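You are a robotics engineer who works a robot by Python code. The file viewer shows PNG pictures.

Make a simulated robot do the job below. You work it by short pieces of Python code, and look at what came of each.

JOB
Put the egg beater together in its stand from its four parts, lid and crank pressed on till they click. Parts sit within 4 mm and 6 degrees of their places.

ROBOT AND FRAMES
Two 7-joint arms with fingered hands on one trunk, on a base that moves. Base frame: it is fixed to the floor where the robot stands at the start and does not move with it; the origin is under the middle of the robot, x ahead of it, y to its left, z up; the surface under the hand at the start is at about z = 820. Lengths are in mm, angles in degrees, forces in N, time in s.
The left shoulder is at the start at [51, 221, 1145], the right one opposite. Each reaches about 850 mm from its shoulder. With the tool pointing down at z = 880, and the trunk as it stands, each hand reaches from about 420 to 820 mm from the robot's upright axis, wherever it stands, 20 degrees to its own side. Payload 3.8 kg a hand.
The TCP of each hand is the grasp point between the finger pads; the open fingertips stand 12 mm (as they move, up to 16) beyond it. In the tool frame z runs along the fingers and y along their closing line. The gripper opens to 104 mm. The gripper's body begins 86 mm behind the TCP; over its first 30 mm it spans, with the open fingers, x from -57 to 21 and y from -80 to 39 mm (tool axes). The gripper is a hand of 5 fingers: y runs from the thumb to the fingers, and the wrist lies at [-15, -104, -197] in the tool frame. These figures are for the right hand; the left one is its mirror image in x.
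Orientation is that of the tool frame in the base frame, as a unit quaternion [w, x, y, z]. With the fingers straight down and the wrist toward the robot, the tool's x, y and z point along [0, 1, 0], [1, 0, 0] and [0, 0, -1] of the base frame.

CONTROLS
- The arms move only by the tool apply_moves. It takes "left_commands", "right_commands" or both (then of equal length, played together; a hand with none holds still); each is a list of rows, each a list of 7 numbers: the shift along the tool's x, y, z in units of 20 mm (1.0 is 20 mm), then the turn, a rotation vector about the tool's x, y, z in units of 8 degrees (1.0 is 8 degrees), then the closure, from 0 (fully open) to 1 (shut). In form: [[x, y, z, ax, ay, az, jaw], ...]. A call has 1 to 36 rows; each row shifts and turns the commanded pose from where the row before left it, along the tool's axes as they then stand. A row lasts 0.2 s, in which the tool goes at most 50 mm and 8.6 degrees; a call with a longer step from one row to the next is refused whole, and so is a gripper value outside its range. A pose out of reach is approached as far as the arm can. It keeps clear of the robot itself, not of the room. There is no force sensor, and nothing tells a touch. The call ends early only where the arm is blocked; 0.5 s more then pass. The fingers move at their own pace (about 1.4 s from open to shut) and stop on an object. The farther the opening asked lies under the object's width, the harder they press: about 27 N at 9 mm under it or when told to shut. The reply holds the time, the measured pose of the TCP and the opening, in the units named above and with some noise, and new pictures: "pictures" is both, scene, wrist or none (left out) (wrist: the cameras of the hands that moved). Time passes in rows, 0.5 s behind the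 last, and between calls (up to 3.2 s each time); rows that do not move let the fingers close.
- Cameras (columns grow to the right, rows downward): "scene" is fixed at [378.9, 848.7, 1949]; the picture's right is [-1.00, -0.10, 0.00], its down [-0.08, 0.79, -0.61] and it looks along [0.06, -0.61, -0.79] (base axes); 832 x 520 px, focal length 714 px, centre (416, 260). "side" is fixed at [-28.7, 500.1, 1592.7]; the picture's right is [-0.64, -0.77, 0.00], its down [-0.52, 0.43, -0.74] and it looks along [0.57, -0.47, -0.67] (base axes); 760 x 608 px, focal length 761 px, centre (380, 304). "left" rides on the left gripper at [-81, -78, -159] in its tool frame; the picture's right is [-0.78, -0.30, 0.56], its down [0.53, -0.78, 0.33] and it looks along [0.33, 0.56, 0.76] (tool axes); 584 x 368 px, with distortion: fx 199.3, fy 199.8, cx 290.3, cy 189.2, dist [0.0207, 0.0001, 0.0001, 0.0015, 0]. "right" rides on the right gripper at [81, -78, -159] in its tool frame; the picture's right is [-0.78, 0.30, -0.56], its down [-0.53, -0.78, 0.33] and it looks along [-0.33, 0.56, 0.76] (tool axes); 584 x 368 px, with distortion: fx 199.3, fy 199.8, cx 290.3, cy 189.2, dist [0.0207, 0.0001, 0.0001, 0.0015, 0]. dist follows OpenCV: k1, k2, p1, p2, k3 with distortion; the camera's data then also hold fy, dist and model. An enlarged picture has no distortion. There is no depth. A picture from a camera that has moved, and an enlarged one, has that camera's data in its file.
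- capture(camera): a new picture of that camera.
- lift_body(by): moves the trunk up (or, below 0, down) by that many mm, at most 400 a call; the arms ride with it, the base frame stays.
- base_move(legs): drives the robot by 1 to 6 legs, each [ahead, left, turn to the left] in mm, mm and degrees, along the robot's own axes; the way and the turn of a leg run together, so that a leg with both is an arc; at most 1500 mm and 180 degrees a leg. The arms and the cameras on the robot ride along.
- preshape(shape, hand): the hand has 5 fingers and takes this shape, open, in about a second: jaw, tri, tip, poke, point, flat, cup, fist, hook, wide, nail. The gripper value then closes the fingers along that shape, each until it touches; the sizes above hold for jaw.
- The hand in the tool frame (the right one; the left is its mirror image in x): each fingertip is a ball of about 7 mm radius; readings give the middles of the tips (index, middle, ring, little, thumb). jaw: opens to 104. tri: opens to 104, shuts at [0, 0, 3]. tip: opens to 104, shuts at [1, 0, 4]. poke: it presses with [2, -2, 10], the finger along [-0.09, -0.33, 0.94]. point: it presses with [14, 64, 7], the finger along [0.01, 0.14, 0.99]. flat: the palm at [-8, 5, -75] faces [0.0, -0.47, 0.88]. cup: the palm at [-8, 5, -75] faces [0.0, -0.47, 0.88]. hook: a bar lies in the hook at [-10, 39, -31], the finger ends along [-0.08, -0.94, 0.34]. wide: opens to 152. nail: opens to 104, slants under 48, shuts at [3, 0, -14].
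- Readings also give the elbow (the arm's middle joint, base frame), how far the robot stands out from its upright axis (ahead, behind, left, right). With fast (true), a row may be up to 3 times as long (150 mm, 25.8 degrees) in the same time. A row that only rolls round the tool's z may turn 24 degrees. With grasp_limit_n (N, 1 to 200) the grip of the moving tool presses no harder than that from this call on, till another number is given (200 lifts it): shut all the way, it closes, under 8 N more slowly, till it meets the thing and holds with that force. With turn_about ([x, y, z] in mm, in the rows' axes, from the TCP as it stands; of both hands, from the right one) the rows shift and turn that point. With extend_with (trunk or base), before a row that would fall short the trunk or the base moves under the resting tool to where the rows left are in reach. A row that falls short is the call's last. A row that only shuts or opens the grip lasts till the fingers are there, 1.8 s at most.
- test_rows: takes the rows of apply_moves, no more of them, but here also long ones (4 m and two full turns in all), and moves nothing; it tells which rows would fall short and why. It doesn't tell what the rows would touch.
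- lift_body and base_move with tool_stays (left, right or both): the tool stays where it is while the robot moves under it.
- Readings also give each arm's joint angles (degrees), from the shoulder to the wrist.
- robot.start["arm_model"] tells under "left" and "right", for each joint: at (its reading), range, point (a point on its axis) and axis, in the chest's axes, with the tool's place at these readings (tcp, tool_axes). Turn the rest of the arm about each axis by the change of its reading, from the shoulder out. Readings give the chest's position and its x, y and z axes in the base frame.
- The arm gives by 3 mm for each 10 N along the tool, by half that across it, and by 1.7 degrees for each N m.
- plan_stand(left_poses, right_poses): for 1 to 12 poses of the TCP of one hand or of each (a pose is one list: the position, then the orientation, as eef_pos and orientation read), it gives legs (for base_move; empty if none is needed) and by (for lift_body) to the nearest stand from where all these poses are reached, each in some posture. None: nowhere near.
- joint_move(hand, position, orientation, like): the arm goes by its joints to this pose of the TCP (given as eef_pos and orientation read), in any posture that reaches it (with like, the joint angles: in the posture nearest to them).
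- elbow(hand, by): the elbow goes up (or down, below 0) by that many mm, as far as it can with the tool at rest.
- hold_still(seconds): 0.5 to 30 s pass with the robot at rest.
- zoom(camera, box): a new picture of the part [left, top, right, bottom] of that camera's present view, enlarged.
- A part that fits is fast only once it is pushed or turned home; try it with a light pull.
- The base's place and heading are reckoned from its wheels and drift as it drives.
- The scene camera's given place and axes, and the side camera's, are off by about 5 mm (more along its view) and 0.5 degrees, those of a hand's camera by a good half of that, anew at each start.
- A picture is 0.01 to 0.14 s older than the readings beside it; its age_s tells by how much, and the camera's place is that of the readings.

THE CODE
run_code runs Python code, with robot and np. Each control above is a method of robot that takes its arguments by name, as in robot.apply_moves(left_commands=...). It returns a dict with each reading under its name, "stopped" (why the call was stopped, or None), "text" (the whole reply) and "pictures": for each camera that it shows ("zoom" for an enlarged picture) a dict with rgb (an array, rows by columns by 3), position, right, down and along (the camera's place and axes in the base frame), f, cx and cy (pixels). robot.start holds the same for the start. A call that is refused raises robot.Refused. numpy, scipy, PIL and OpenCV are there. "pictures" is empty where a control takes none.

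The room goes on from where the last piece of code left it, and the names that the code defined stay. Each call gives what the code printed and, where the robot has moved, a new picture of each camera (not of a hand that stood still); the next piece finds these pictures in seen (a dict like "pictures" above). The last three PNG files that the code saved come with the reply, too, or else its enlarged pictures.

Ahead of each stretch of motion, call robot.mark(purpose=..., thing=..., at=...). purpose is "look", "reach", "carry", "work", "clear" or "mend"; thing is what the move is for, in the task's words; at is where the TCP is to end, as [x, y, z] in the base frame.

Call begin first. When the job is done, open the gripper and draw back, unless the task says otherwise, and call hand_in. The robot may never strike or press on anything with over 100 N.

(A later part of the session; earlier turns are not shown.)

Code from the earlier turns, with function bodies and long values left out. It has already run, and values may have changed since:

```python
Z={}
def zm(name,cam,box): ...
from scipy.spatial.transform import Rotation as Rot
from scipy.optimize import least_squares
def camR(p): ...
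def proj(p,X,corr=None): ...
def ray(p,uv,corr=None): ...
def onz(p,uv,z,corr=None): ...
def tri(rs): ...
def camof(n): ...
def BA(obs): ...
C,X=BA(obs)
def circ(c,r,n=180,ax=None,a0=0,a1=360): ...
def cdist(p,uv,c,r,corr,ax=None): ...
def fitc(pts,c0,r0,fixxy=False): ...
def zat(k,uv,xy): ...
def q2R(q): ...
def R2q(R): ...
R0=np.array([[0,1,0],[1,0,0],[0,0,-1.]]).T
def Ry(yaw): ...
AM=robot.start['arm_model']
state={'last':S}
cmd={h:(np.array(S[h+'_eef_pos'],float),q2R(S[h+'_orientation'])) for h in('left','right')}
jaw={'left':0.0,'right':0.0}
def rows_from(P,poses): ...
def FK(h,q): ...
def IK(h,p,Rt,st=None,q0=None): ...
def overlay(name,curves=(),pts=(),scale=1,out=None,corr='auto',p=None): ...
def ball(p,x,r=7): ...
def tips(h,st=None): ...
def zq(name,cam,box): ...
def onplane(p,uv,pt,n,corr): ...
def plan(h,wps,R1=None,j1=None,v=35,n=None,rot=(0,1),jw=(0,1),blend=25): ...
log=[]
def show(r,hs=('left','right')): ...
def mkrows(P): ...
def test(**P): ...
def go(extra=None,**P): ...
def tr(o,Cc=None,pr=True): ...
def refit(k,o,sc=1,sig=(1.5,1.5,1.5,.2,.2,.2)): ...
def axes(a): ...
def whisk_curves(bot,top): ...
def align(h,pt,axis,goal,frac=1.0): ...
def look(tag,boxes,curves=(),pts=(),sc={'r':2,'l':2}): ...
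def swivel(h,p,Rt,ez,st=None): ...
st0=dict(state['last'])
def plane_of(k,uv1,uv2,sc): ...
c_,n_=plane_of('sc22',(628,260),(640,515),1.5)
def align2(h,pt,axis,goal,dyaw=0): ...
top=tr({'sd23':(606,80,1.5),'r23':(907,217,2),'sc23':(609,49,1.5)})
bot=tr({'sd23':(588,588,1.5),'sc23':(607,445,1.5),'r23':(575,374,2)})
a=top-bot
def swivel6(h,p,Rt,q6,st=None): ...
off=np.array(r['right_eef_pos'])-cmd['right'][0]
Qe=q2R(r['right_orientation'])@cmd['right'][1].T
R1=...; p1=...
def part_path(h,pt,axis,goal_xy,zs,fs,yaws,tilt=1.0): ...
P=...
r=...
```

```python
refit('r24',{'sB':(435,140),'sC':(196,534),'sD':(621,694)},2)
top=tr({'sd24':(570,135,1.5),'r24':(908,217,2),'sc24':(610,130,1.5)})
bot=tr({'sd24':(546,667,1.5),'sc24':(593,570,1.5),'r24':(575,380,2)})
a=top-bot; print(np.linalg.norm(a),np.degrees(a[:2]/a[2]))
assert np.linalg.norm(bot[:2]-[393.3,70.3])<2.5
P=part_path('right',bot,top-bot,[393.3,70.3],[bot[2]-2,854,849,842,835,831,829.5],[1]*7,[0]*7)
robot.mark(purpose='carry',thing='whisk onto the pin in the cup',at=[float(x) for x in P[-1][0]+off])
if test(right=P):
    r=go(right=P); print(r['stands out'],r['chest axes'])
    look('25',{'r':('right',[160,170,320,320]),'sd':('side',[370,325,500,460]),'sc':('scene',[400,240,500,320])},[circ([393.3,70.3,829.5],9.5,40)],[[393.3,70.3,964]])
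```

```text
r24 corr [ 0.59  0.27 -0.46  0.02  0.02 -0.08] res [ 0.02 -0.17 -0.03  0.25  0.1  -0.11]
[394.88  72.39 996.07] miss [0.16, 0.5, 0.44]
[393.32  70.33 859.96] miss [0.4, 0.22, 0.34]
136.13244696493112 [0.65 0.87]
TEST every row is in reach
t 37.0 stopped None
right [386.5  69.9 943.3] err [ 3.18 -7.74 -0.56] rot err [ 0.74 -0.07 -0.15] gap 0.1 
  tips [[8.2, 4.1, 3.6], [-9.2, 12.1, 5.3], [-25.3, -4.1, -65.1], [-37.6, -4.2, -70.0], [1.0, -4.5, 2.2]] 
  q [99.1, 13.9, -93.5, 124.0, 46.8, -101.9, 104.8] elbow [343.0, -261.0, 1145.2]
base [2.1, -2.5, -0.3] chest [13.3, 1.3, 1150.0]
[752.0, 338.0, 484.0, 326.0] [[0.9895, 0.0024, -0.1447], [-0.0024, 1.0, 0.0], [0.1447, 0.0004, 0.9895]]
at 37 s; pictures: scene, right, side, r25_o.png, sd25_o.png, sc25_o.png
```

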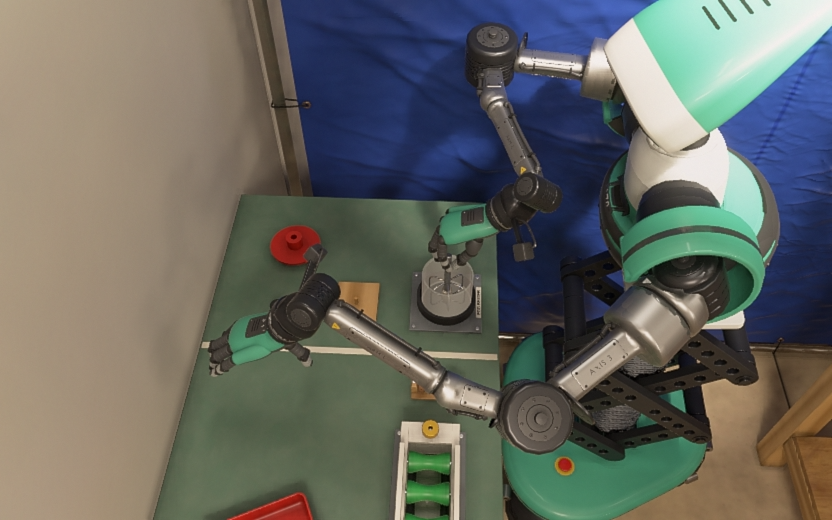

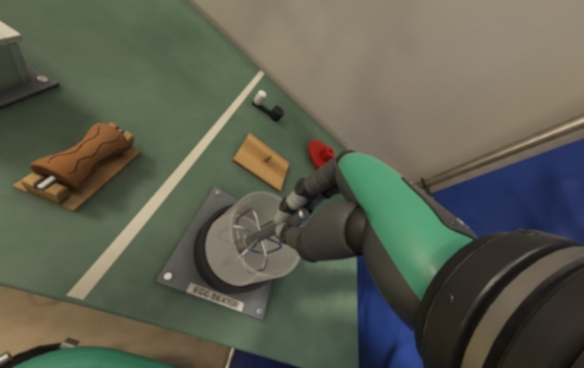

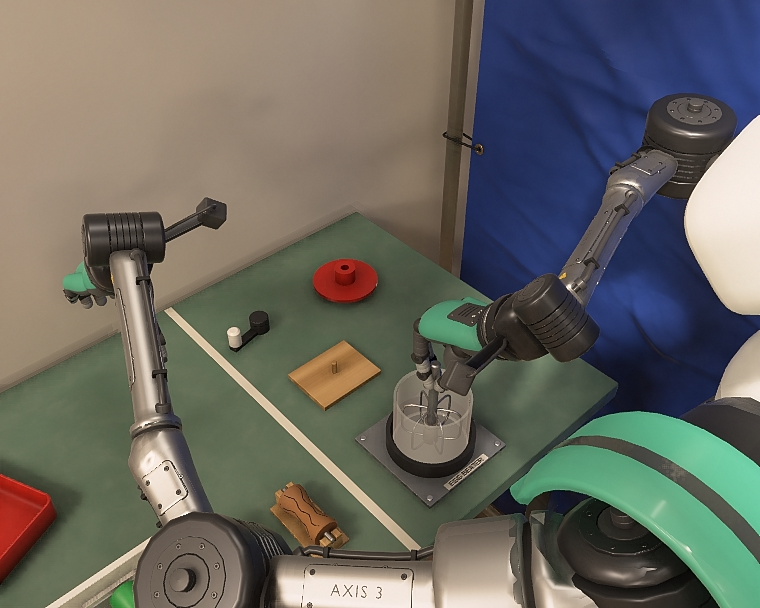

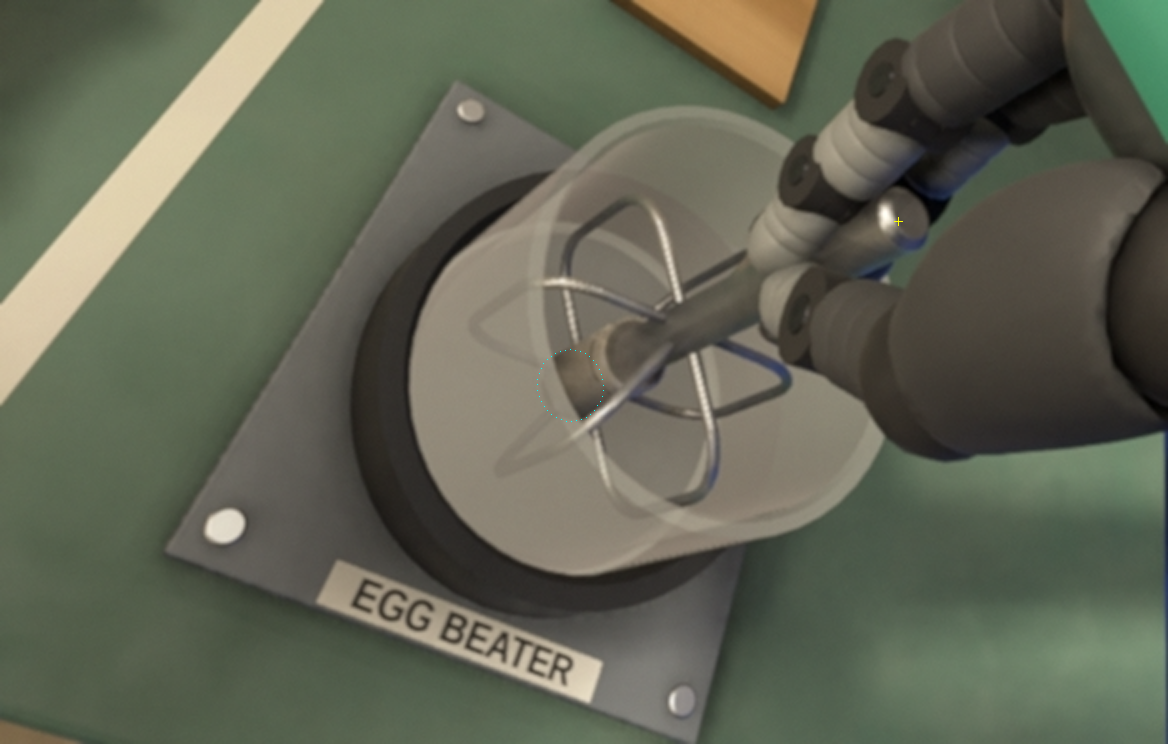

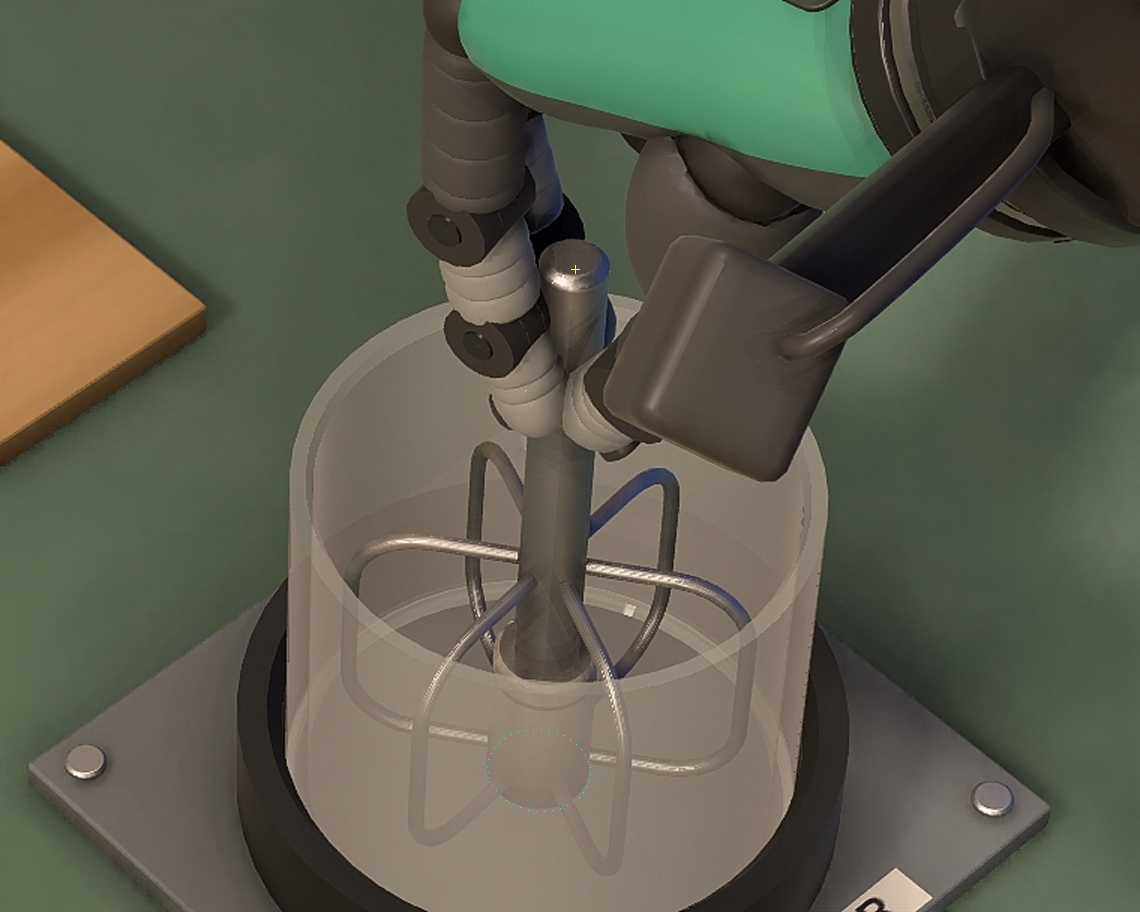

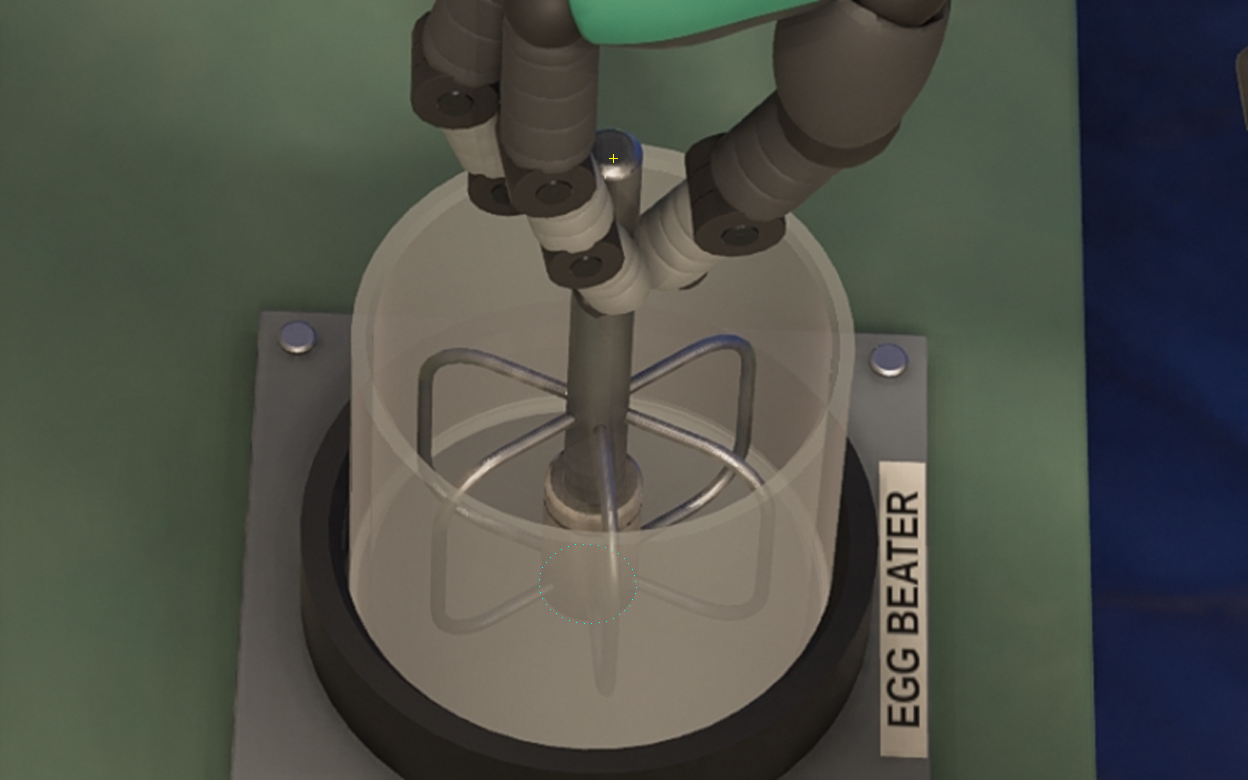

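```python
cmd['right']=(np.array(r['right_eef_pos'],float),q2R(r['right_orientation']))
print(Rot.from_matrix(cmd['right'][1]@R0.T).as_euler('xyz',degrees=True))
def worst(p,Rt,st=None):
    st=st or state['last']; cp=np.array(st['chest position']); cR=np.array(st['chest axes']).T
    q0=np.array(st['right_joint angles']); rg=np.array(AM['right']['range']); best=None; out=[]
    for ez in range(1200,900,-30):
        def res(q):
            a,b,pts=FK('right',q); return np.r_[cR@a+cp-p,300*Rot.from_matrix((cR@b).T@Rt).as_rotvec(),0.05*((cR@pts[3]+cp)[2]-ez),0.0005*(q-q0)]
        s=least_squares(res,np.clip(q0,rg[:,0]+.5,rg[:,1]-.5),bounds=(rg[:,0],rg[:,1]),max_nfev=40)
        if np.linalg.norm(s.fun[:6])<1: 
            q0=s.x; out.append(cR@FK('right',s.x)[2][3]+cp)
    if not out: return None
    out=np.array(out); return np.round(out[out[:,1].argmin()])
for yaw in(0,-10):
  for p in[(393,70,1000),(393,70,925),(460,70,1000),(530,70,1000),(600,60,1000),(600,0,990),(660,20,970),(660,-20,950),(707,-37,900),(707,-37,845)]:
    print(yaw,p,worst(np.array(p,float),Ry(yaw)))
```

```text
[-1.8  -7.36  1.5 ]
0 (393, 70, 1000) [ 337. -271. 1200.]
0 (393, 70, 925) [ 340. -270. 1110.]
0 (460, 70, 1000) [ 336. -274. 1200.]
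0 (530, 70, 1000) [ 338. -262. 1200.]
0 (600, 60, 1000) [ 344. -246. 1170.]
0 (600, 0, 990) [ 334. -301. 1170.]
0 (660, 20, 970) [ 344. -247. 1170.]
0 (660, -20, 950) [ 340. -283. 1140.]
0 (707, -37, 900) [ 343. -254. 1110.]
0 (707, -37, 845) [ 338. -245. 1080.]
-10 (393, 70, 1000) [ 340. -252. 1200.]
-10 (393, 70, 925) [ 343. -251. 1110.]
-10 (460, 70, 1000) [ 339. -256. 1200.]
-10 (530, 70, 1000) [ 340. -245. 1200.]
-10 (600, 60, 1000) [ 345. -229. 1170.]
-10 (600, 0, 990) [ 338. -286. 1170.]
-10 (660, 20, 970) [ 345. -231. 1170.]
-10 (660, -20, 950) [ 343. -268. 1140.]
-10 (707, -37, 900) [ 344. -238. 1110.]
-10 (707, -37, 845) [ 339. -229. 1080.]
at 37 s; pictures: none, as the robot has not moved
```

```python
robot.mark(purpose='clear',thing='whisk',at=[392,70,1000])
p0,Ra=cmd['right']
r=go(right=[(p0,Ra,0.5)])
robot.mark(purpose='reach',thing='lid',at=[707,-38,846])
P=plan('right',[[391,70,1005],[600,68,1000],[675,15,955],[706.5,-38,905],[706.5,-38,880]],Ry(-2),j1=0.42,v=36,rot=(0.06,0.4),blend=36)
print(np.array([p[0] for p in P[:7]]))
if test(right=P):
    r=go(right=P); print(r['stands out'],r['chest axes'])
    T=tips('right')[[0,1,4]]; print(T)
    zq('r26','right',[195,165,345,305]); zq('sd26','side',[285,205,405,315]); zq('sc26','scene',[245,190,355,275])
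    for k in('r26','sd26','sc26'): overlay(k,[ball(Z[k],t) for t in T]+[circ([706.8,-36.9,852.9],16,60),circ([706.7,-36.9,829.8],50)],[X['lid']],scale=2 if k=='r26' else 1.3)
```

```text
t 38.9 stopped None
right [386.4  70.  943.6] err [-0.1  0.1  0.3] rot err [-0.01  0.    0.16] gap 53.8 
  tips [[9.5, 33.7, 4.3], [-7.9, 33.8, 3.7], [-25.1, -6.6, -56.3], [-36.8, -9.2, -62.7], [0.1, -33.5, 2.9]] 
  q [99.1, 13.9, -93.5, 124.0, 46.8, -102.0, 104.8] elbow [343.0, -261.0, 1145.2]
base [2.1, -2.5, -0.3] chest [13.2, 1.3, 1150.0]
[[ 386.95   69.91  949.47]
 [ 388.06   69.93  964.63]
 [ 392.01   69.95  988.37]
 [ 418.97   69.73 1004.19]
 [ 452.64   69.41 1003.53]
 [ 486.32   69.09 1002.72]
 [ 519.99   68.77 1001.91]]
TEST every row is in reach
t 42.7 stopped None
right [706.1 -39.7 880.5] err [-0.4 -1.7  0.5] rot err [-0.   -0.   -0.11] gap 60.2 
  tips [[9.0, 37.3, 3.5], [-8.0, 37.5, 4.1], [-25.1, -6.6, -56.3], [-36.8, -9.2, -62.7], [0.1, -37.5, 3.6]] 
  q [91.0, 11.7, -89.7, 54.0, 55.9, -60.3, 53.7] elbow [340.1, -250.0, 1110.4]
base [2.1, -2.5, -0.3] chest [11.8, 0.7, 1151.7]
[775.0, 338.0, 484.0, 326.0] [[0.9899, 0.0023, -0.1416], [-0.0024, 1.0, -0.0001], [0.1416, 0.0004, 0.9899]]
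[[743.71 -32.08 877.  ]
 [743.28 -49.07 876.4 ]
 [668.63 -38.22 876.9 ]]
at 43 s; pictures: scene, right, side, r26_o.png, sd26_o.png, sc26_o.png
```

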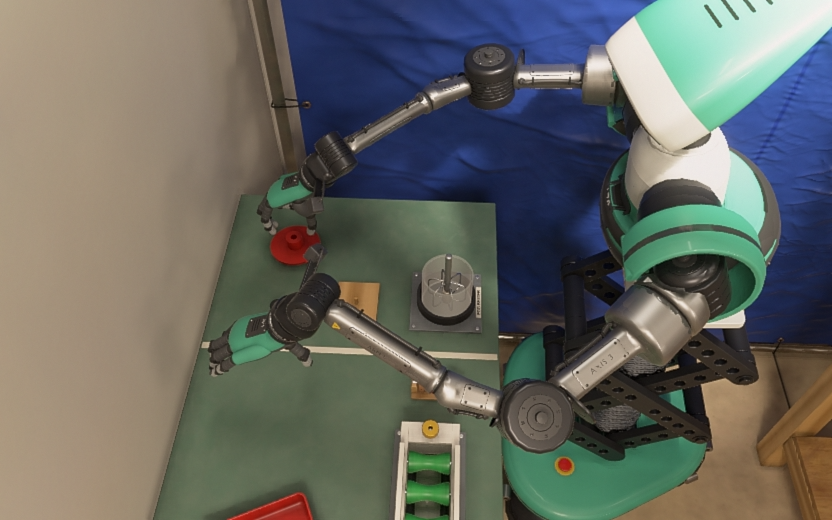

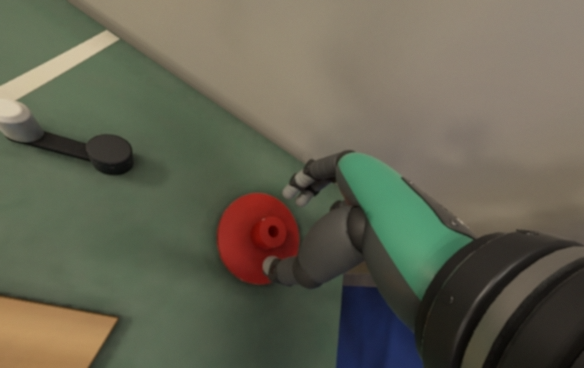

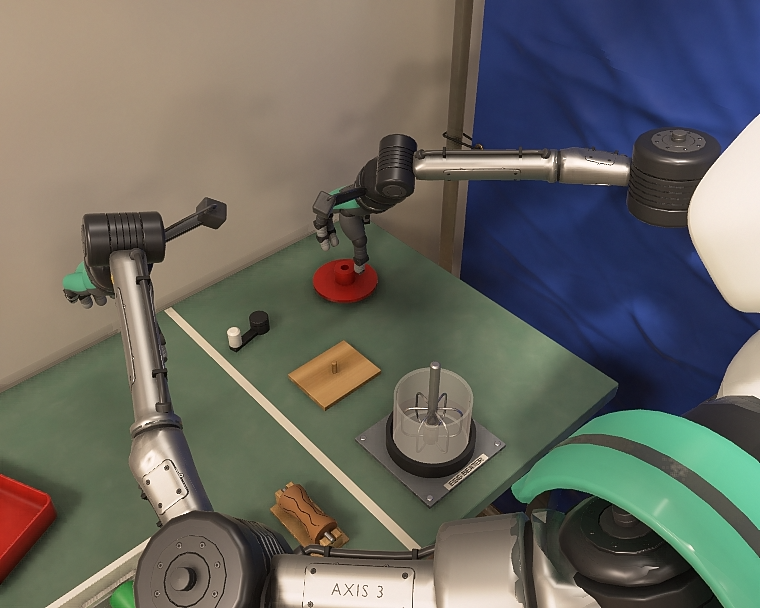

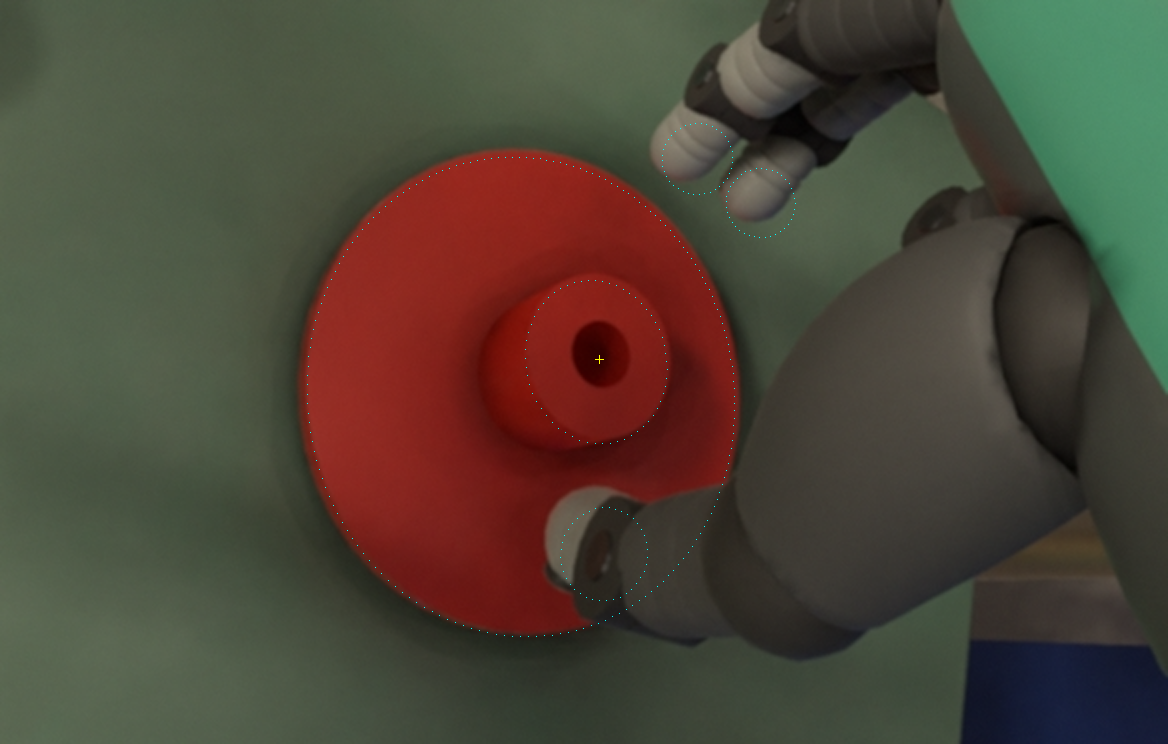

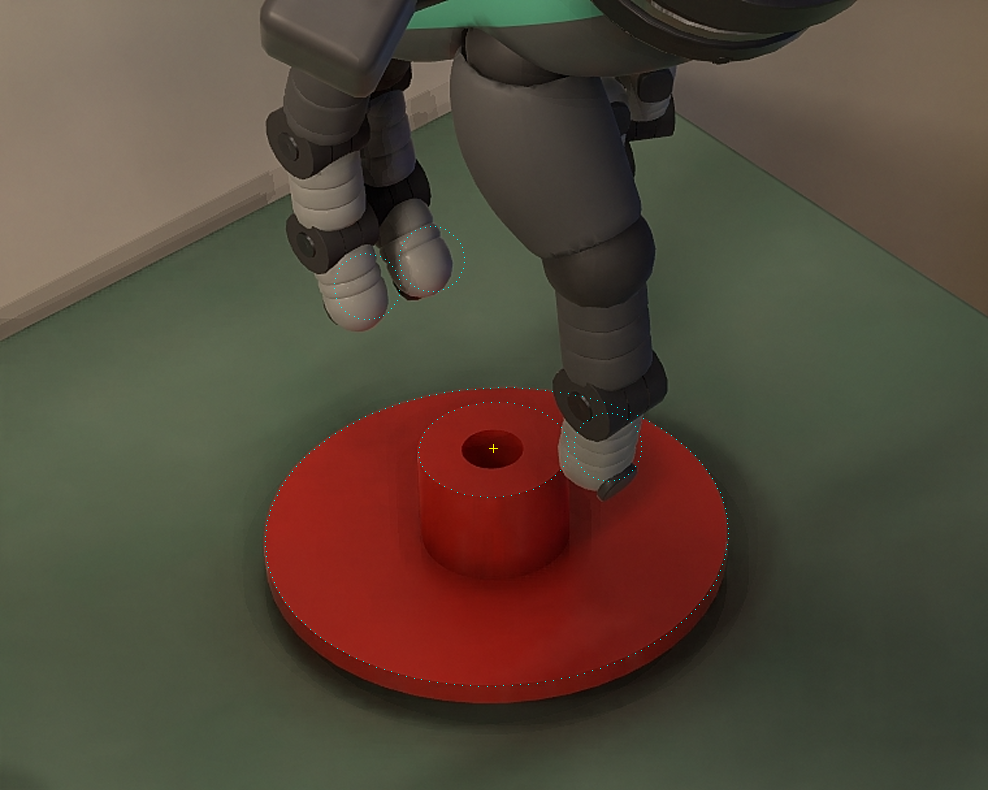

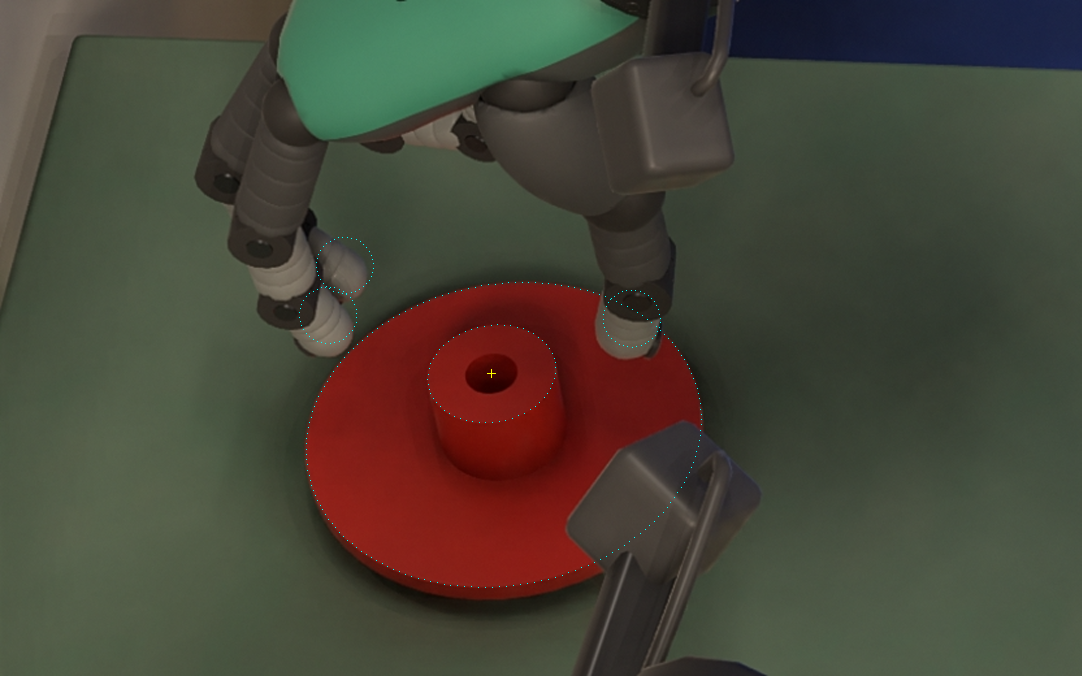

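```python
refit('r26',{'lid':(601,353)},2)
vi=tr({'sd26':(359,303,1.3),'sc26':(327,333,1.3),'r26':(681,150,2)})
vm=tr({'sd26':(424,269,1.3),'sc26':(343,272,1.3),'r26':(755,191,2)})
vt=tr({'sd26':(594,456,1.3),'sc26':(625,330,1.3),'r26':(590,531,2)})
print(np.array([vi,vm,vt])-T)
R_=cmd['right'][1]
for v in(vi,vm,vt,np.array([706.8,-36.9,852.9])): print(R_.T@(v-cmd['right'][0]))
zq('sd27','side',[370,350,500,470]); zq('sc27','scene',[400,245,500,325])
for k in('sd27','sc27'): overlay(k,whisk_curves(np.array([393.3,70.3,830.5]),np.array([393.3,70.3,966]))+[circ([393.3,70.3,908.7],47)],[[393.3,70.3,966]],scale=1.5)
```

```text
r26 corr [-0.35  0.86 -0.21 -0.06 -0.02 -0.  ] res [-0.03  0.07]
[744.1  -29.74 873.27] miss [0.28, 0.38, 0.33]
[743.83 -47.56 874.91] miss [0.7, 0.4, 0.64]
[670.01 -35.64 874.99] miss [0.09, 0.2, 0.19]
[[ 0.39  2.33 -3.73]
 [ 0.55  1.51 -1.49]
 [ 1.38  2.58 -1.91]]
[ 9.56 37.29  6.73]
[-8.26 37.65  5.09]
[  1.08 -36.55   5.01]
[ 1.11  0.26 27.1 ]
at 43 s; pictures: sd27_o.png, sc27_o.png
```

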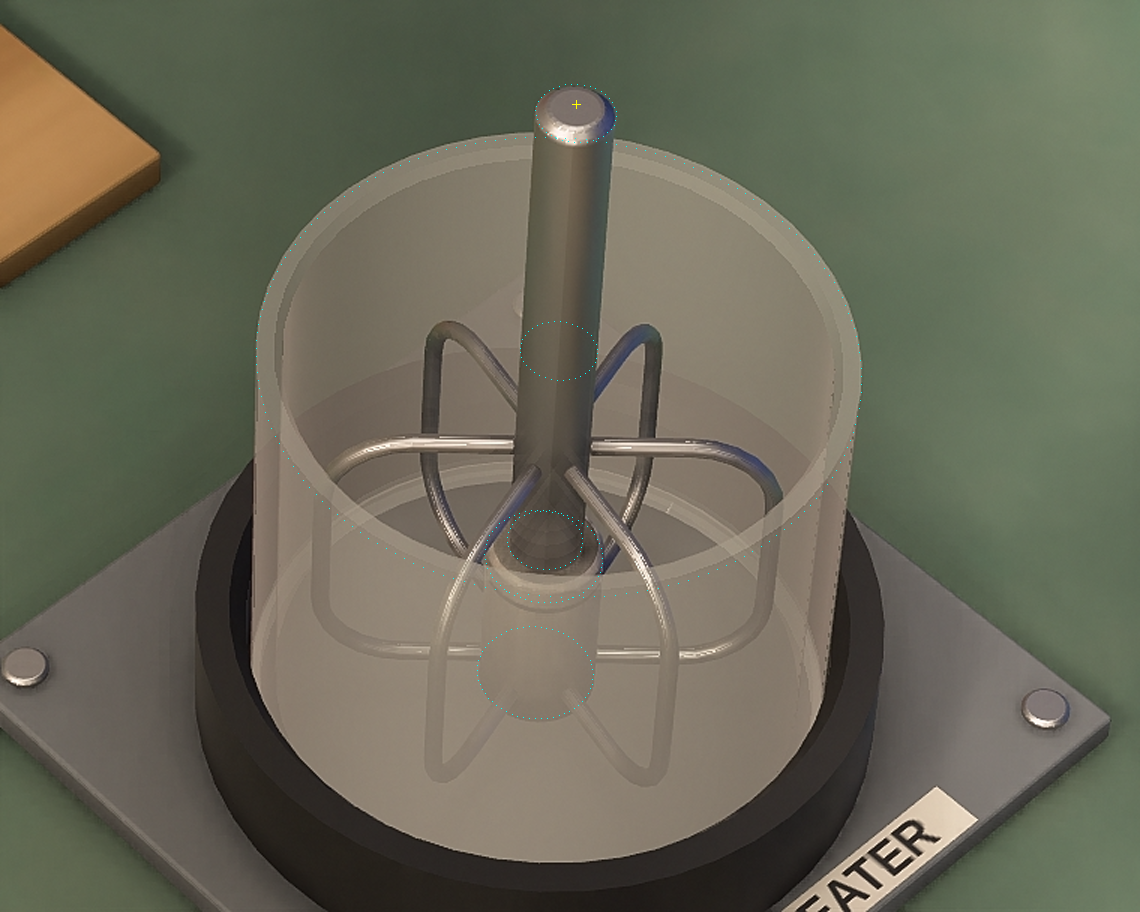

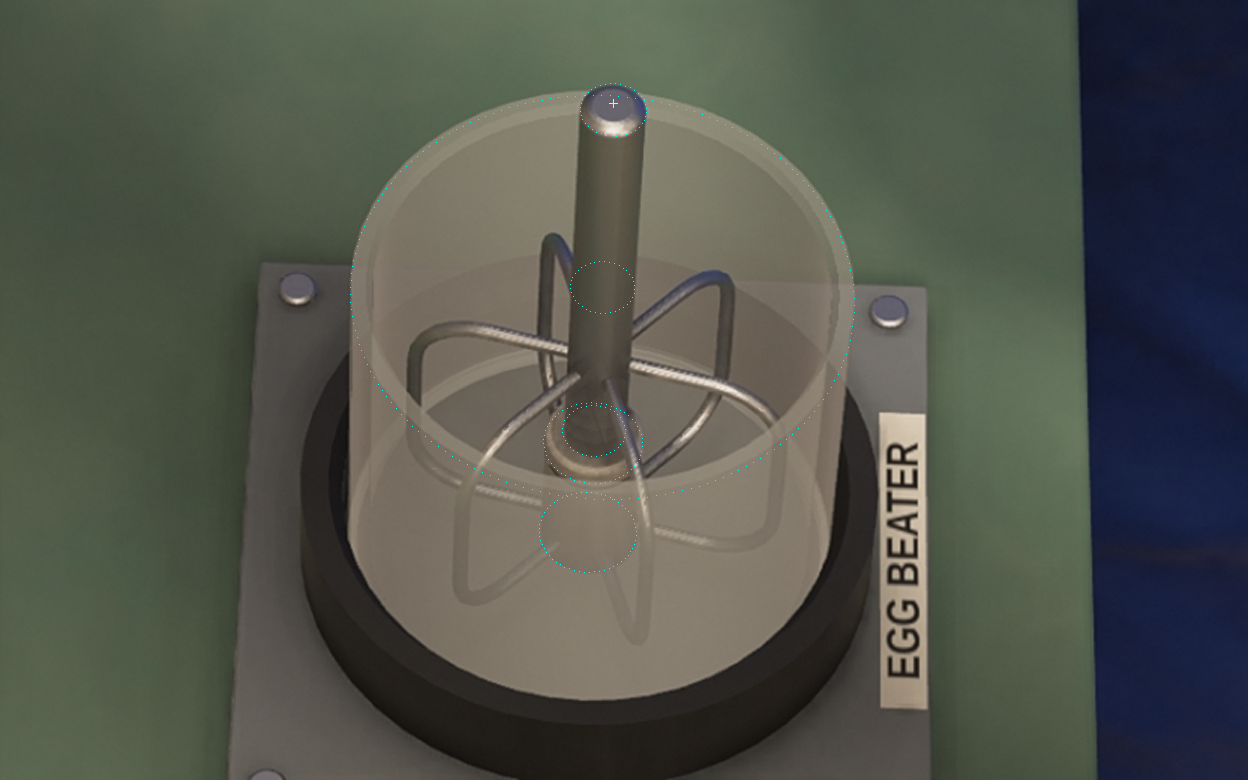

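```python
robot.mark(purpose='reach',thing='lid',at=[705.7,-38,844])
P=plan('right',[[705.7,-37.9,844]],j1=0.55,v=13)
P+=[(P[-1][0],P[-1][1],1.0)]*2
r=go(right=P,extra=dict(grasp_limit_n=18))
T=tips('right')[[0,1,4]]; print(T)
zq('r28','right',[195,155,345,305]); zq('sd28','side',[285,205,405,315]); zq('sc28','scene',[245,190,355,275])
for k in('r28','sd28','sc28'): overlay(k,[circ([706.8,-36.9,852.9],16,60),circ([706.7,-36.9,829.8],50)],[X['lid']],scale=2 if k=='r28' else 1.3)
```

```text
t 45.2 stopped None
right [704.5 -39.2 846.5] err [-1.2 -1.3  2.5] rot err [-0.   -0.   -0.11] gap 24.9 
  tips [[10.0, 20.1, 3.8], [-8.6, 18.5, 5.0], [-25.3, -7.4, -54.9], [-36.6, -8.0, -61.6], [-0.2, -23.4, 3.4]] 
  q [87.6, 10.8, -90.3, 51.9, 53.5, -57.1, 54.6] elbow [339.1, -243.1, 1095.0]
base [2.1, -2.5, -0.3] chest [11.9, 0.7, 1151.7]
[[724.95 -29.95 842.7 ]
 [722.67 -48.47 841.5 ]
 [681.11 -38.54 843.1 ]]
at 45 s; pictures: scene, right, side, r28_o.png, sd28_o.png, sc28_o.png
```

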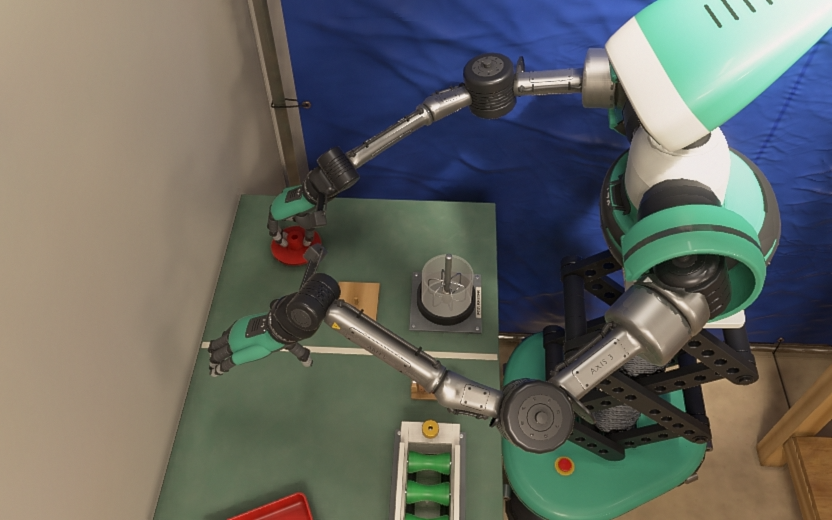

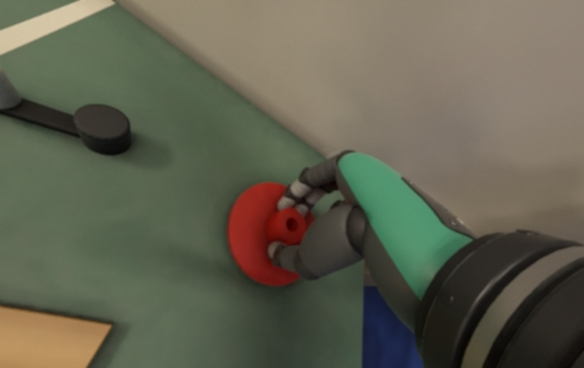

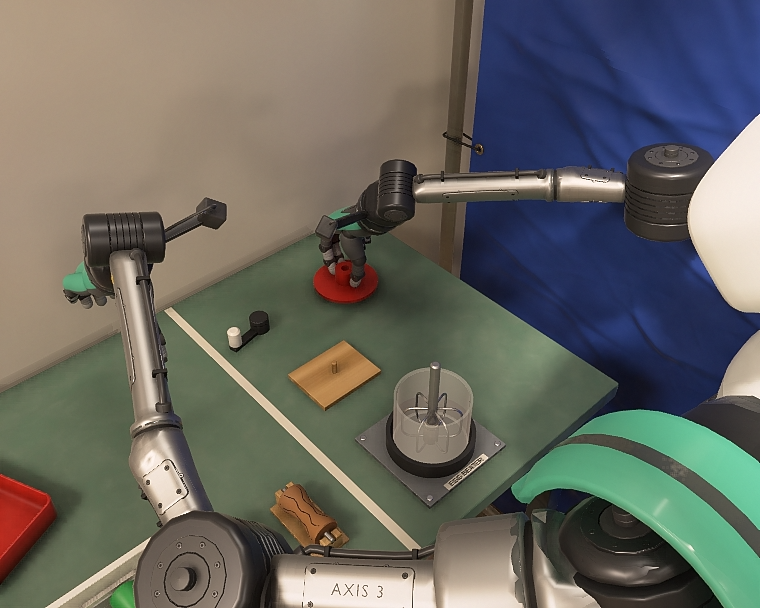

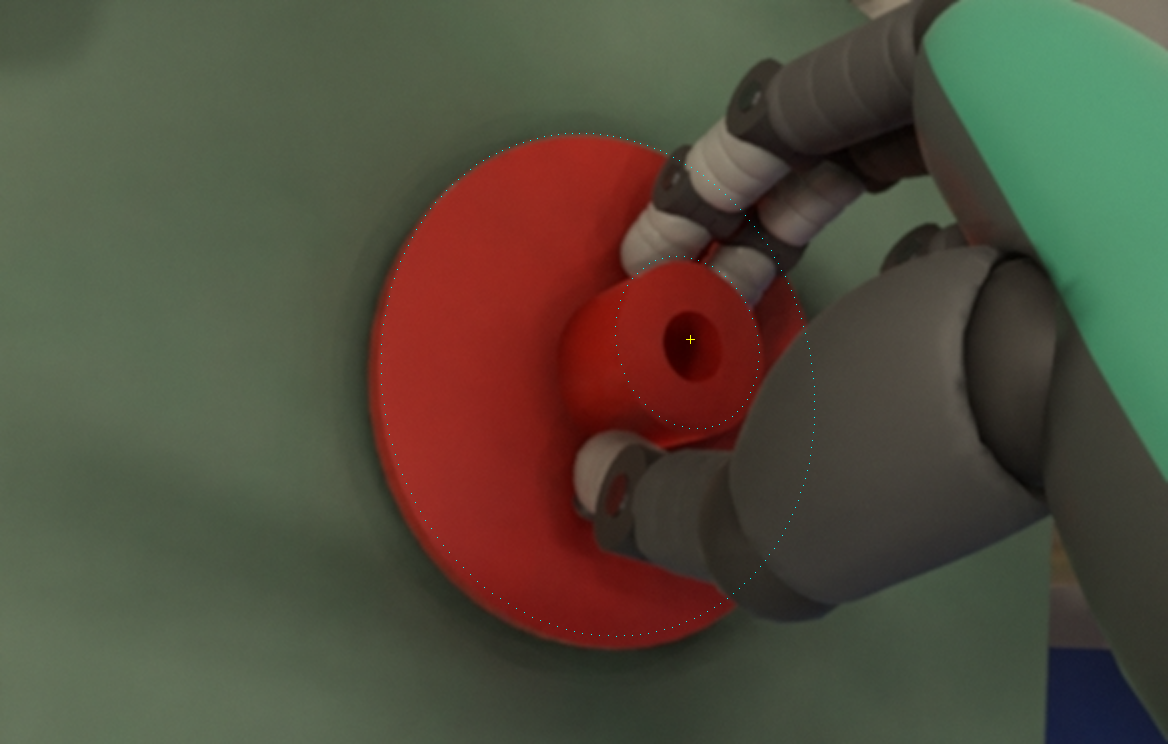

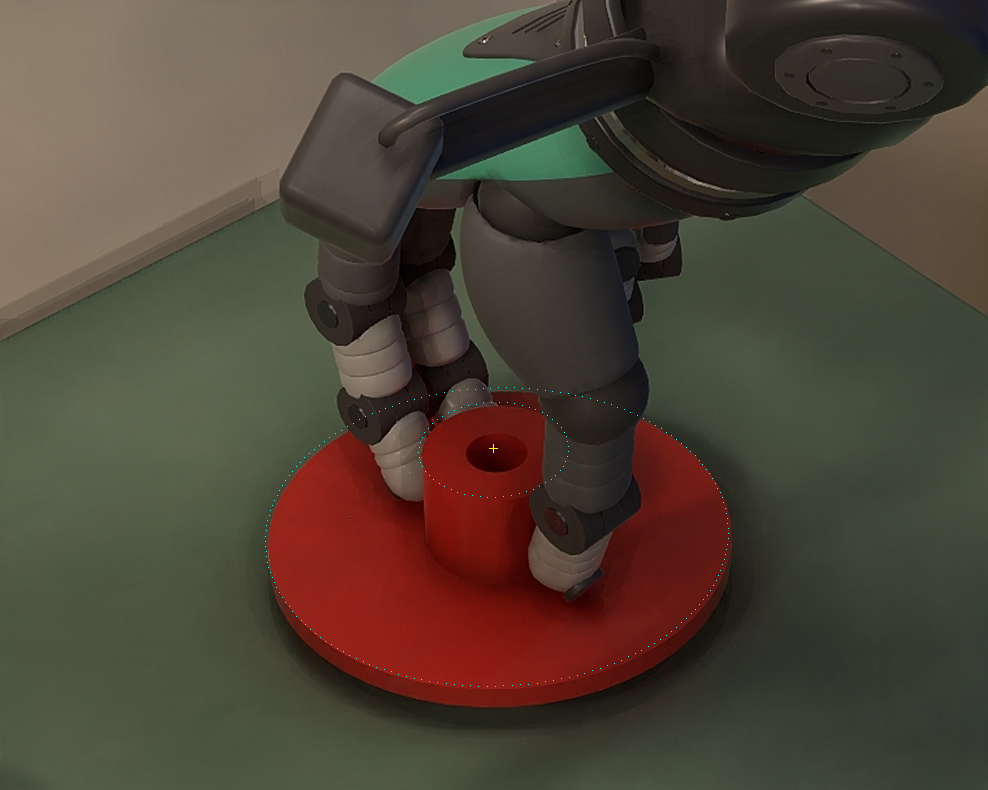

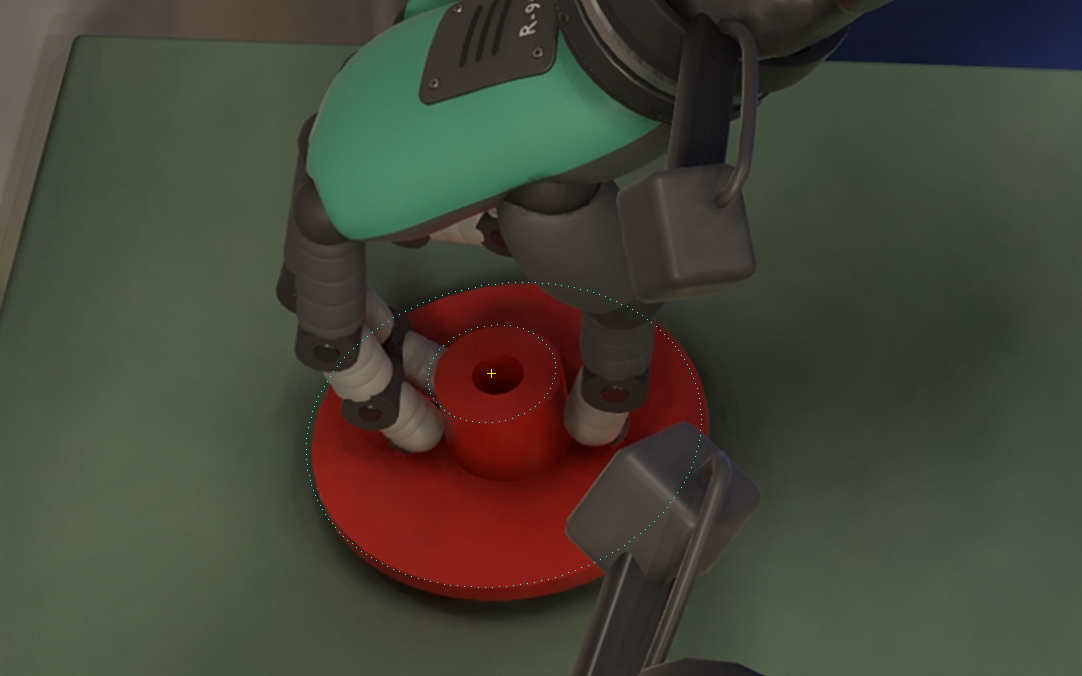

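```python
robot.mark(purpose='carry',thing='lid over the shaft onto the cup',at=[393,68,930])
P=plan('right',[[705.7,-37.9,900],[675,18,960],[600,68,1008],[392.5,68,1008],[392.5,68,999]],Ry(0),v=32,rot=(0.2,0.9),blend=36)
print(len(P),swivel6('right',P[-1][0],P[-1][1],-107,log[-4]))
if test(right=P):
    r=go(right=P); print(r['stands out'],r['chest axes'])
    look('29',{'r':('right',[175,165,335,325]),'sd':('side',[370,305,500,430]),'sc':('scene',[400,215,500,300])},[],[[393.3,70.3,966]])
```

```text
19 (array([  96.,   15.,  -79.,  120.,   56., -107.,   96.]), 0.0, array([ 342.8 , -266.37, 1137.61]))
TEST every row is in reach
t 49.5 stopped None
right [ 391.7   67.3 1000.7] err [-0.8 -0.7  1.7] rot err [ 0.    0.32 -0.24] gap 21.7 
  tips [[8.9, 18.1, 4.1], [-9.2, 18.0, 4.0], [-25.6, -4.3, -64.7], [-37.2, -6.2, -70.1], [-0.8, -20.1, 2.1]] 
  q [103.7, 16.2, -84.4, 119.6, 61.7, -101.4, 99.3] elbow [340.8, -273.3, 1174.6]
base [2.1, -2.5, -0.3] chest [11.9, 0.8, 1149.0]
[752.0, 338.0, 484.0, 335.0] [[0.9895, 0.0023, -0.1445], [-0.0024, 1.0, -0.0001], [0.1445, 0.0004, 0.9895]]
at 49 s; pictures: scene, right, side, r29_o.png, sd29_o.png, sc29_o.png
```

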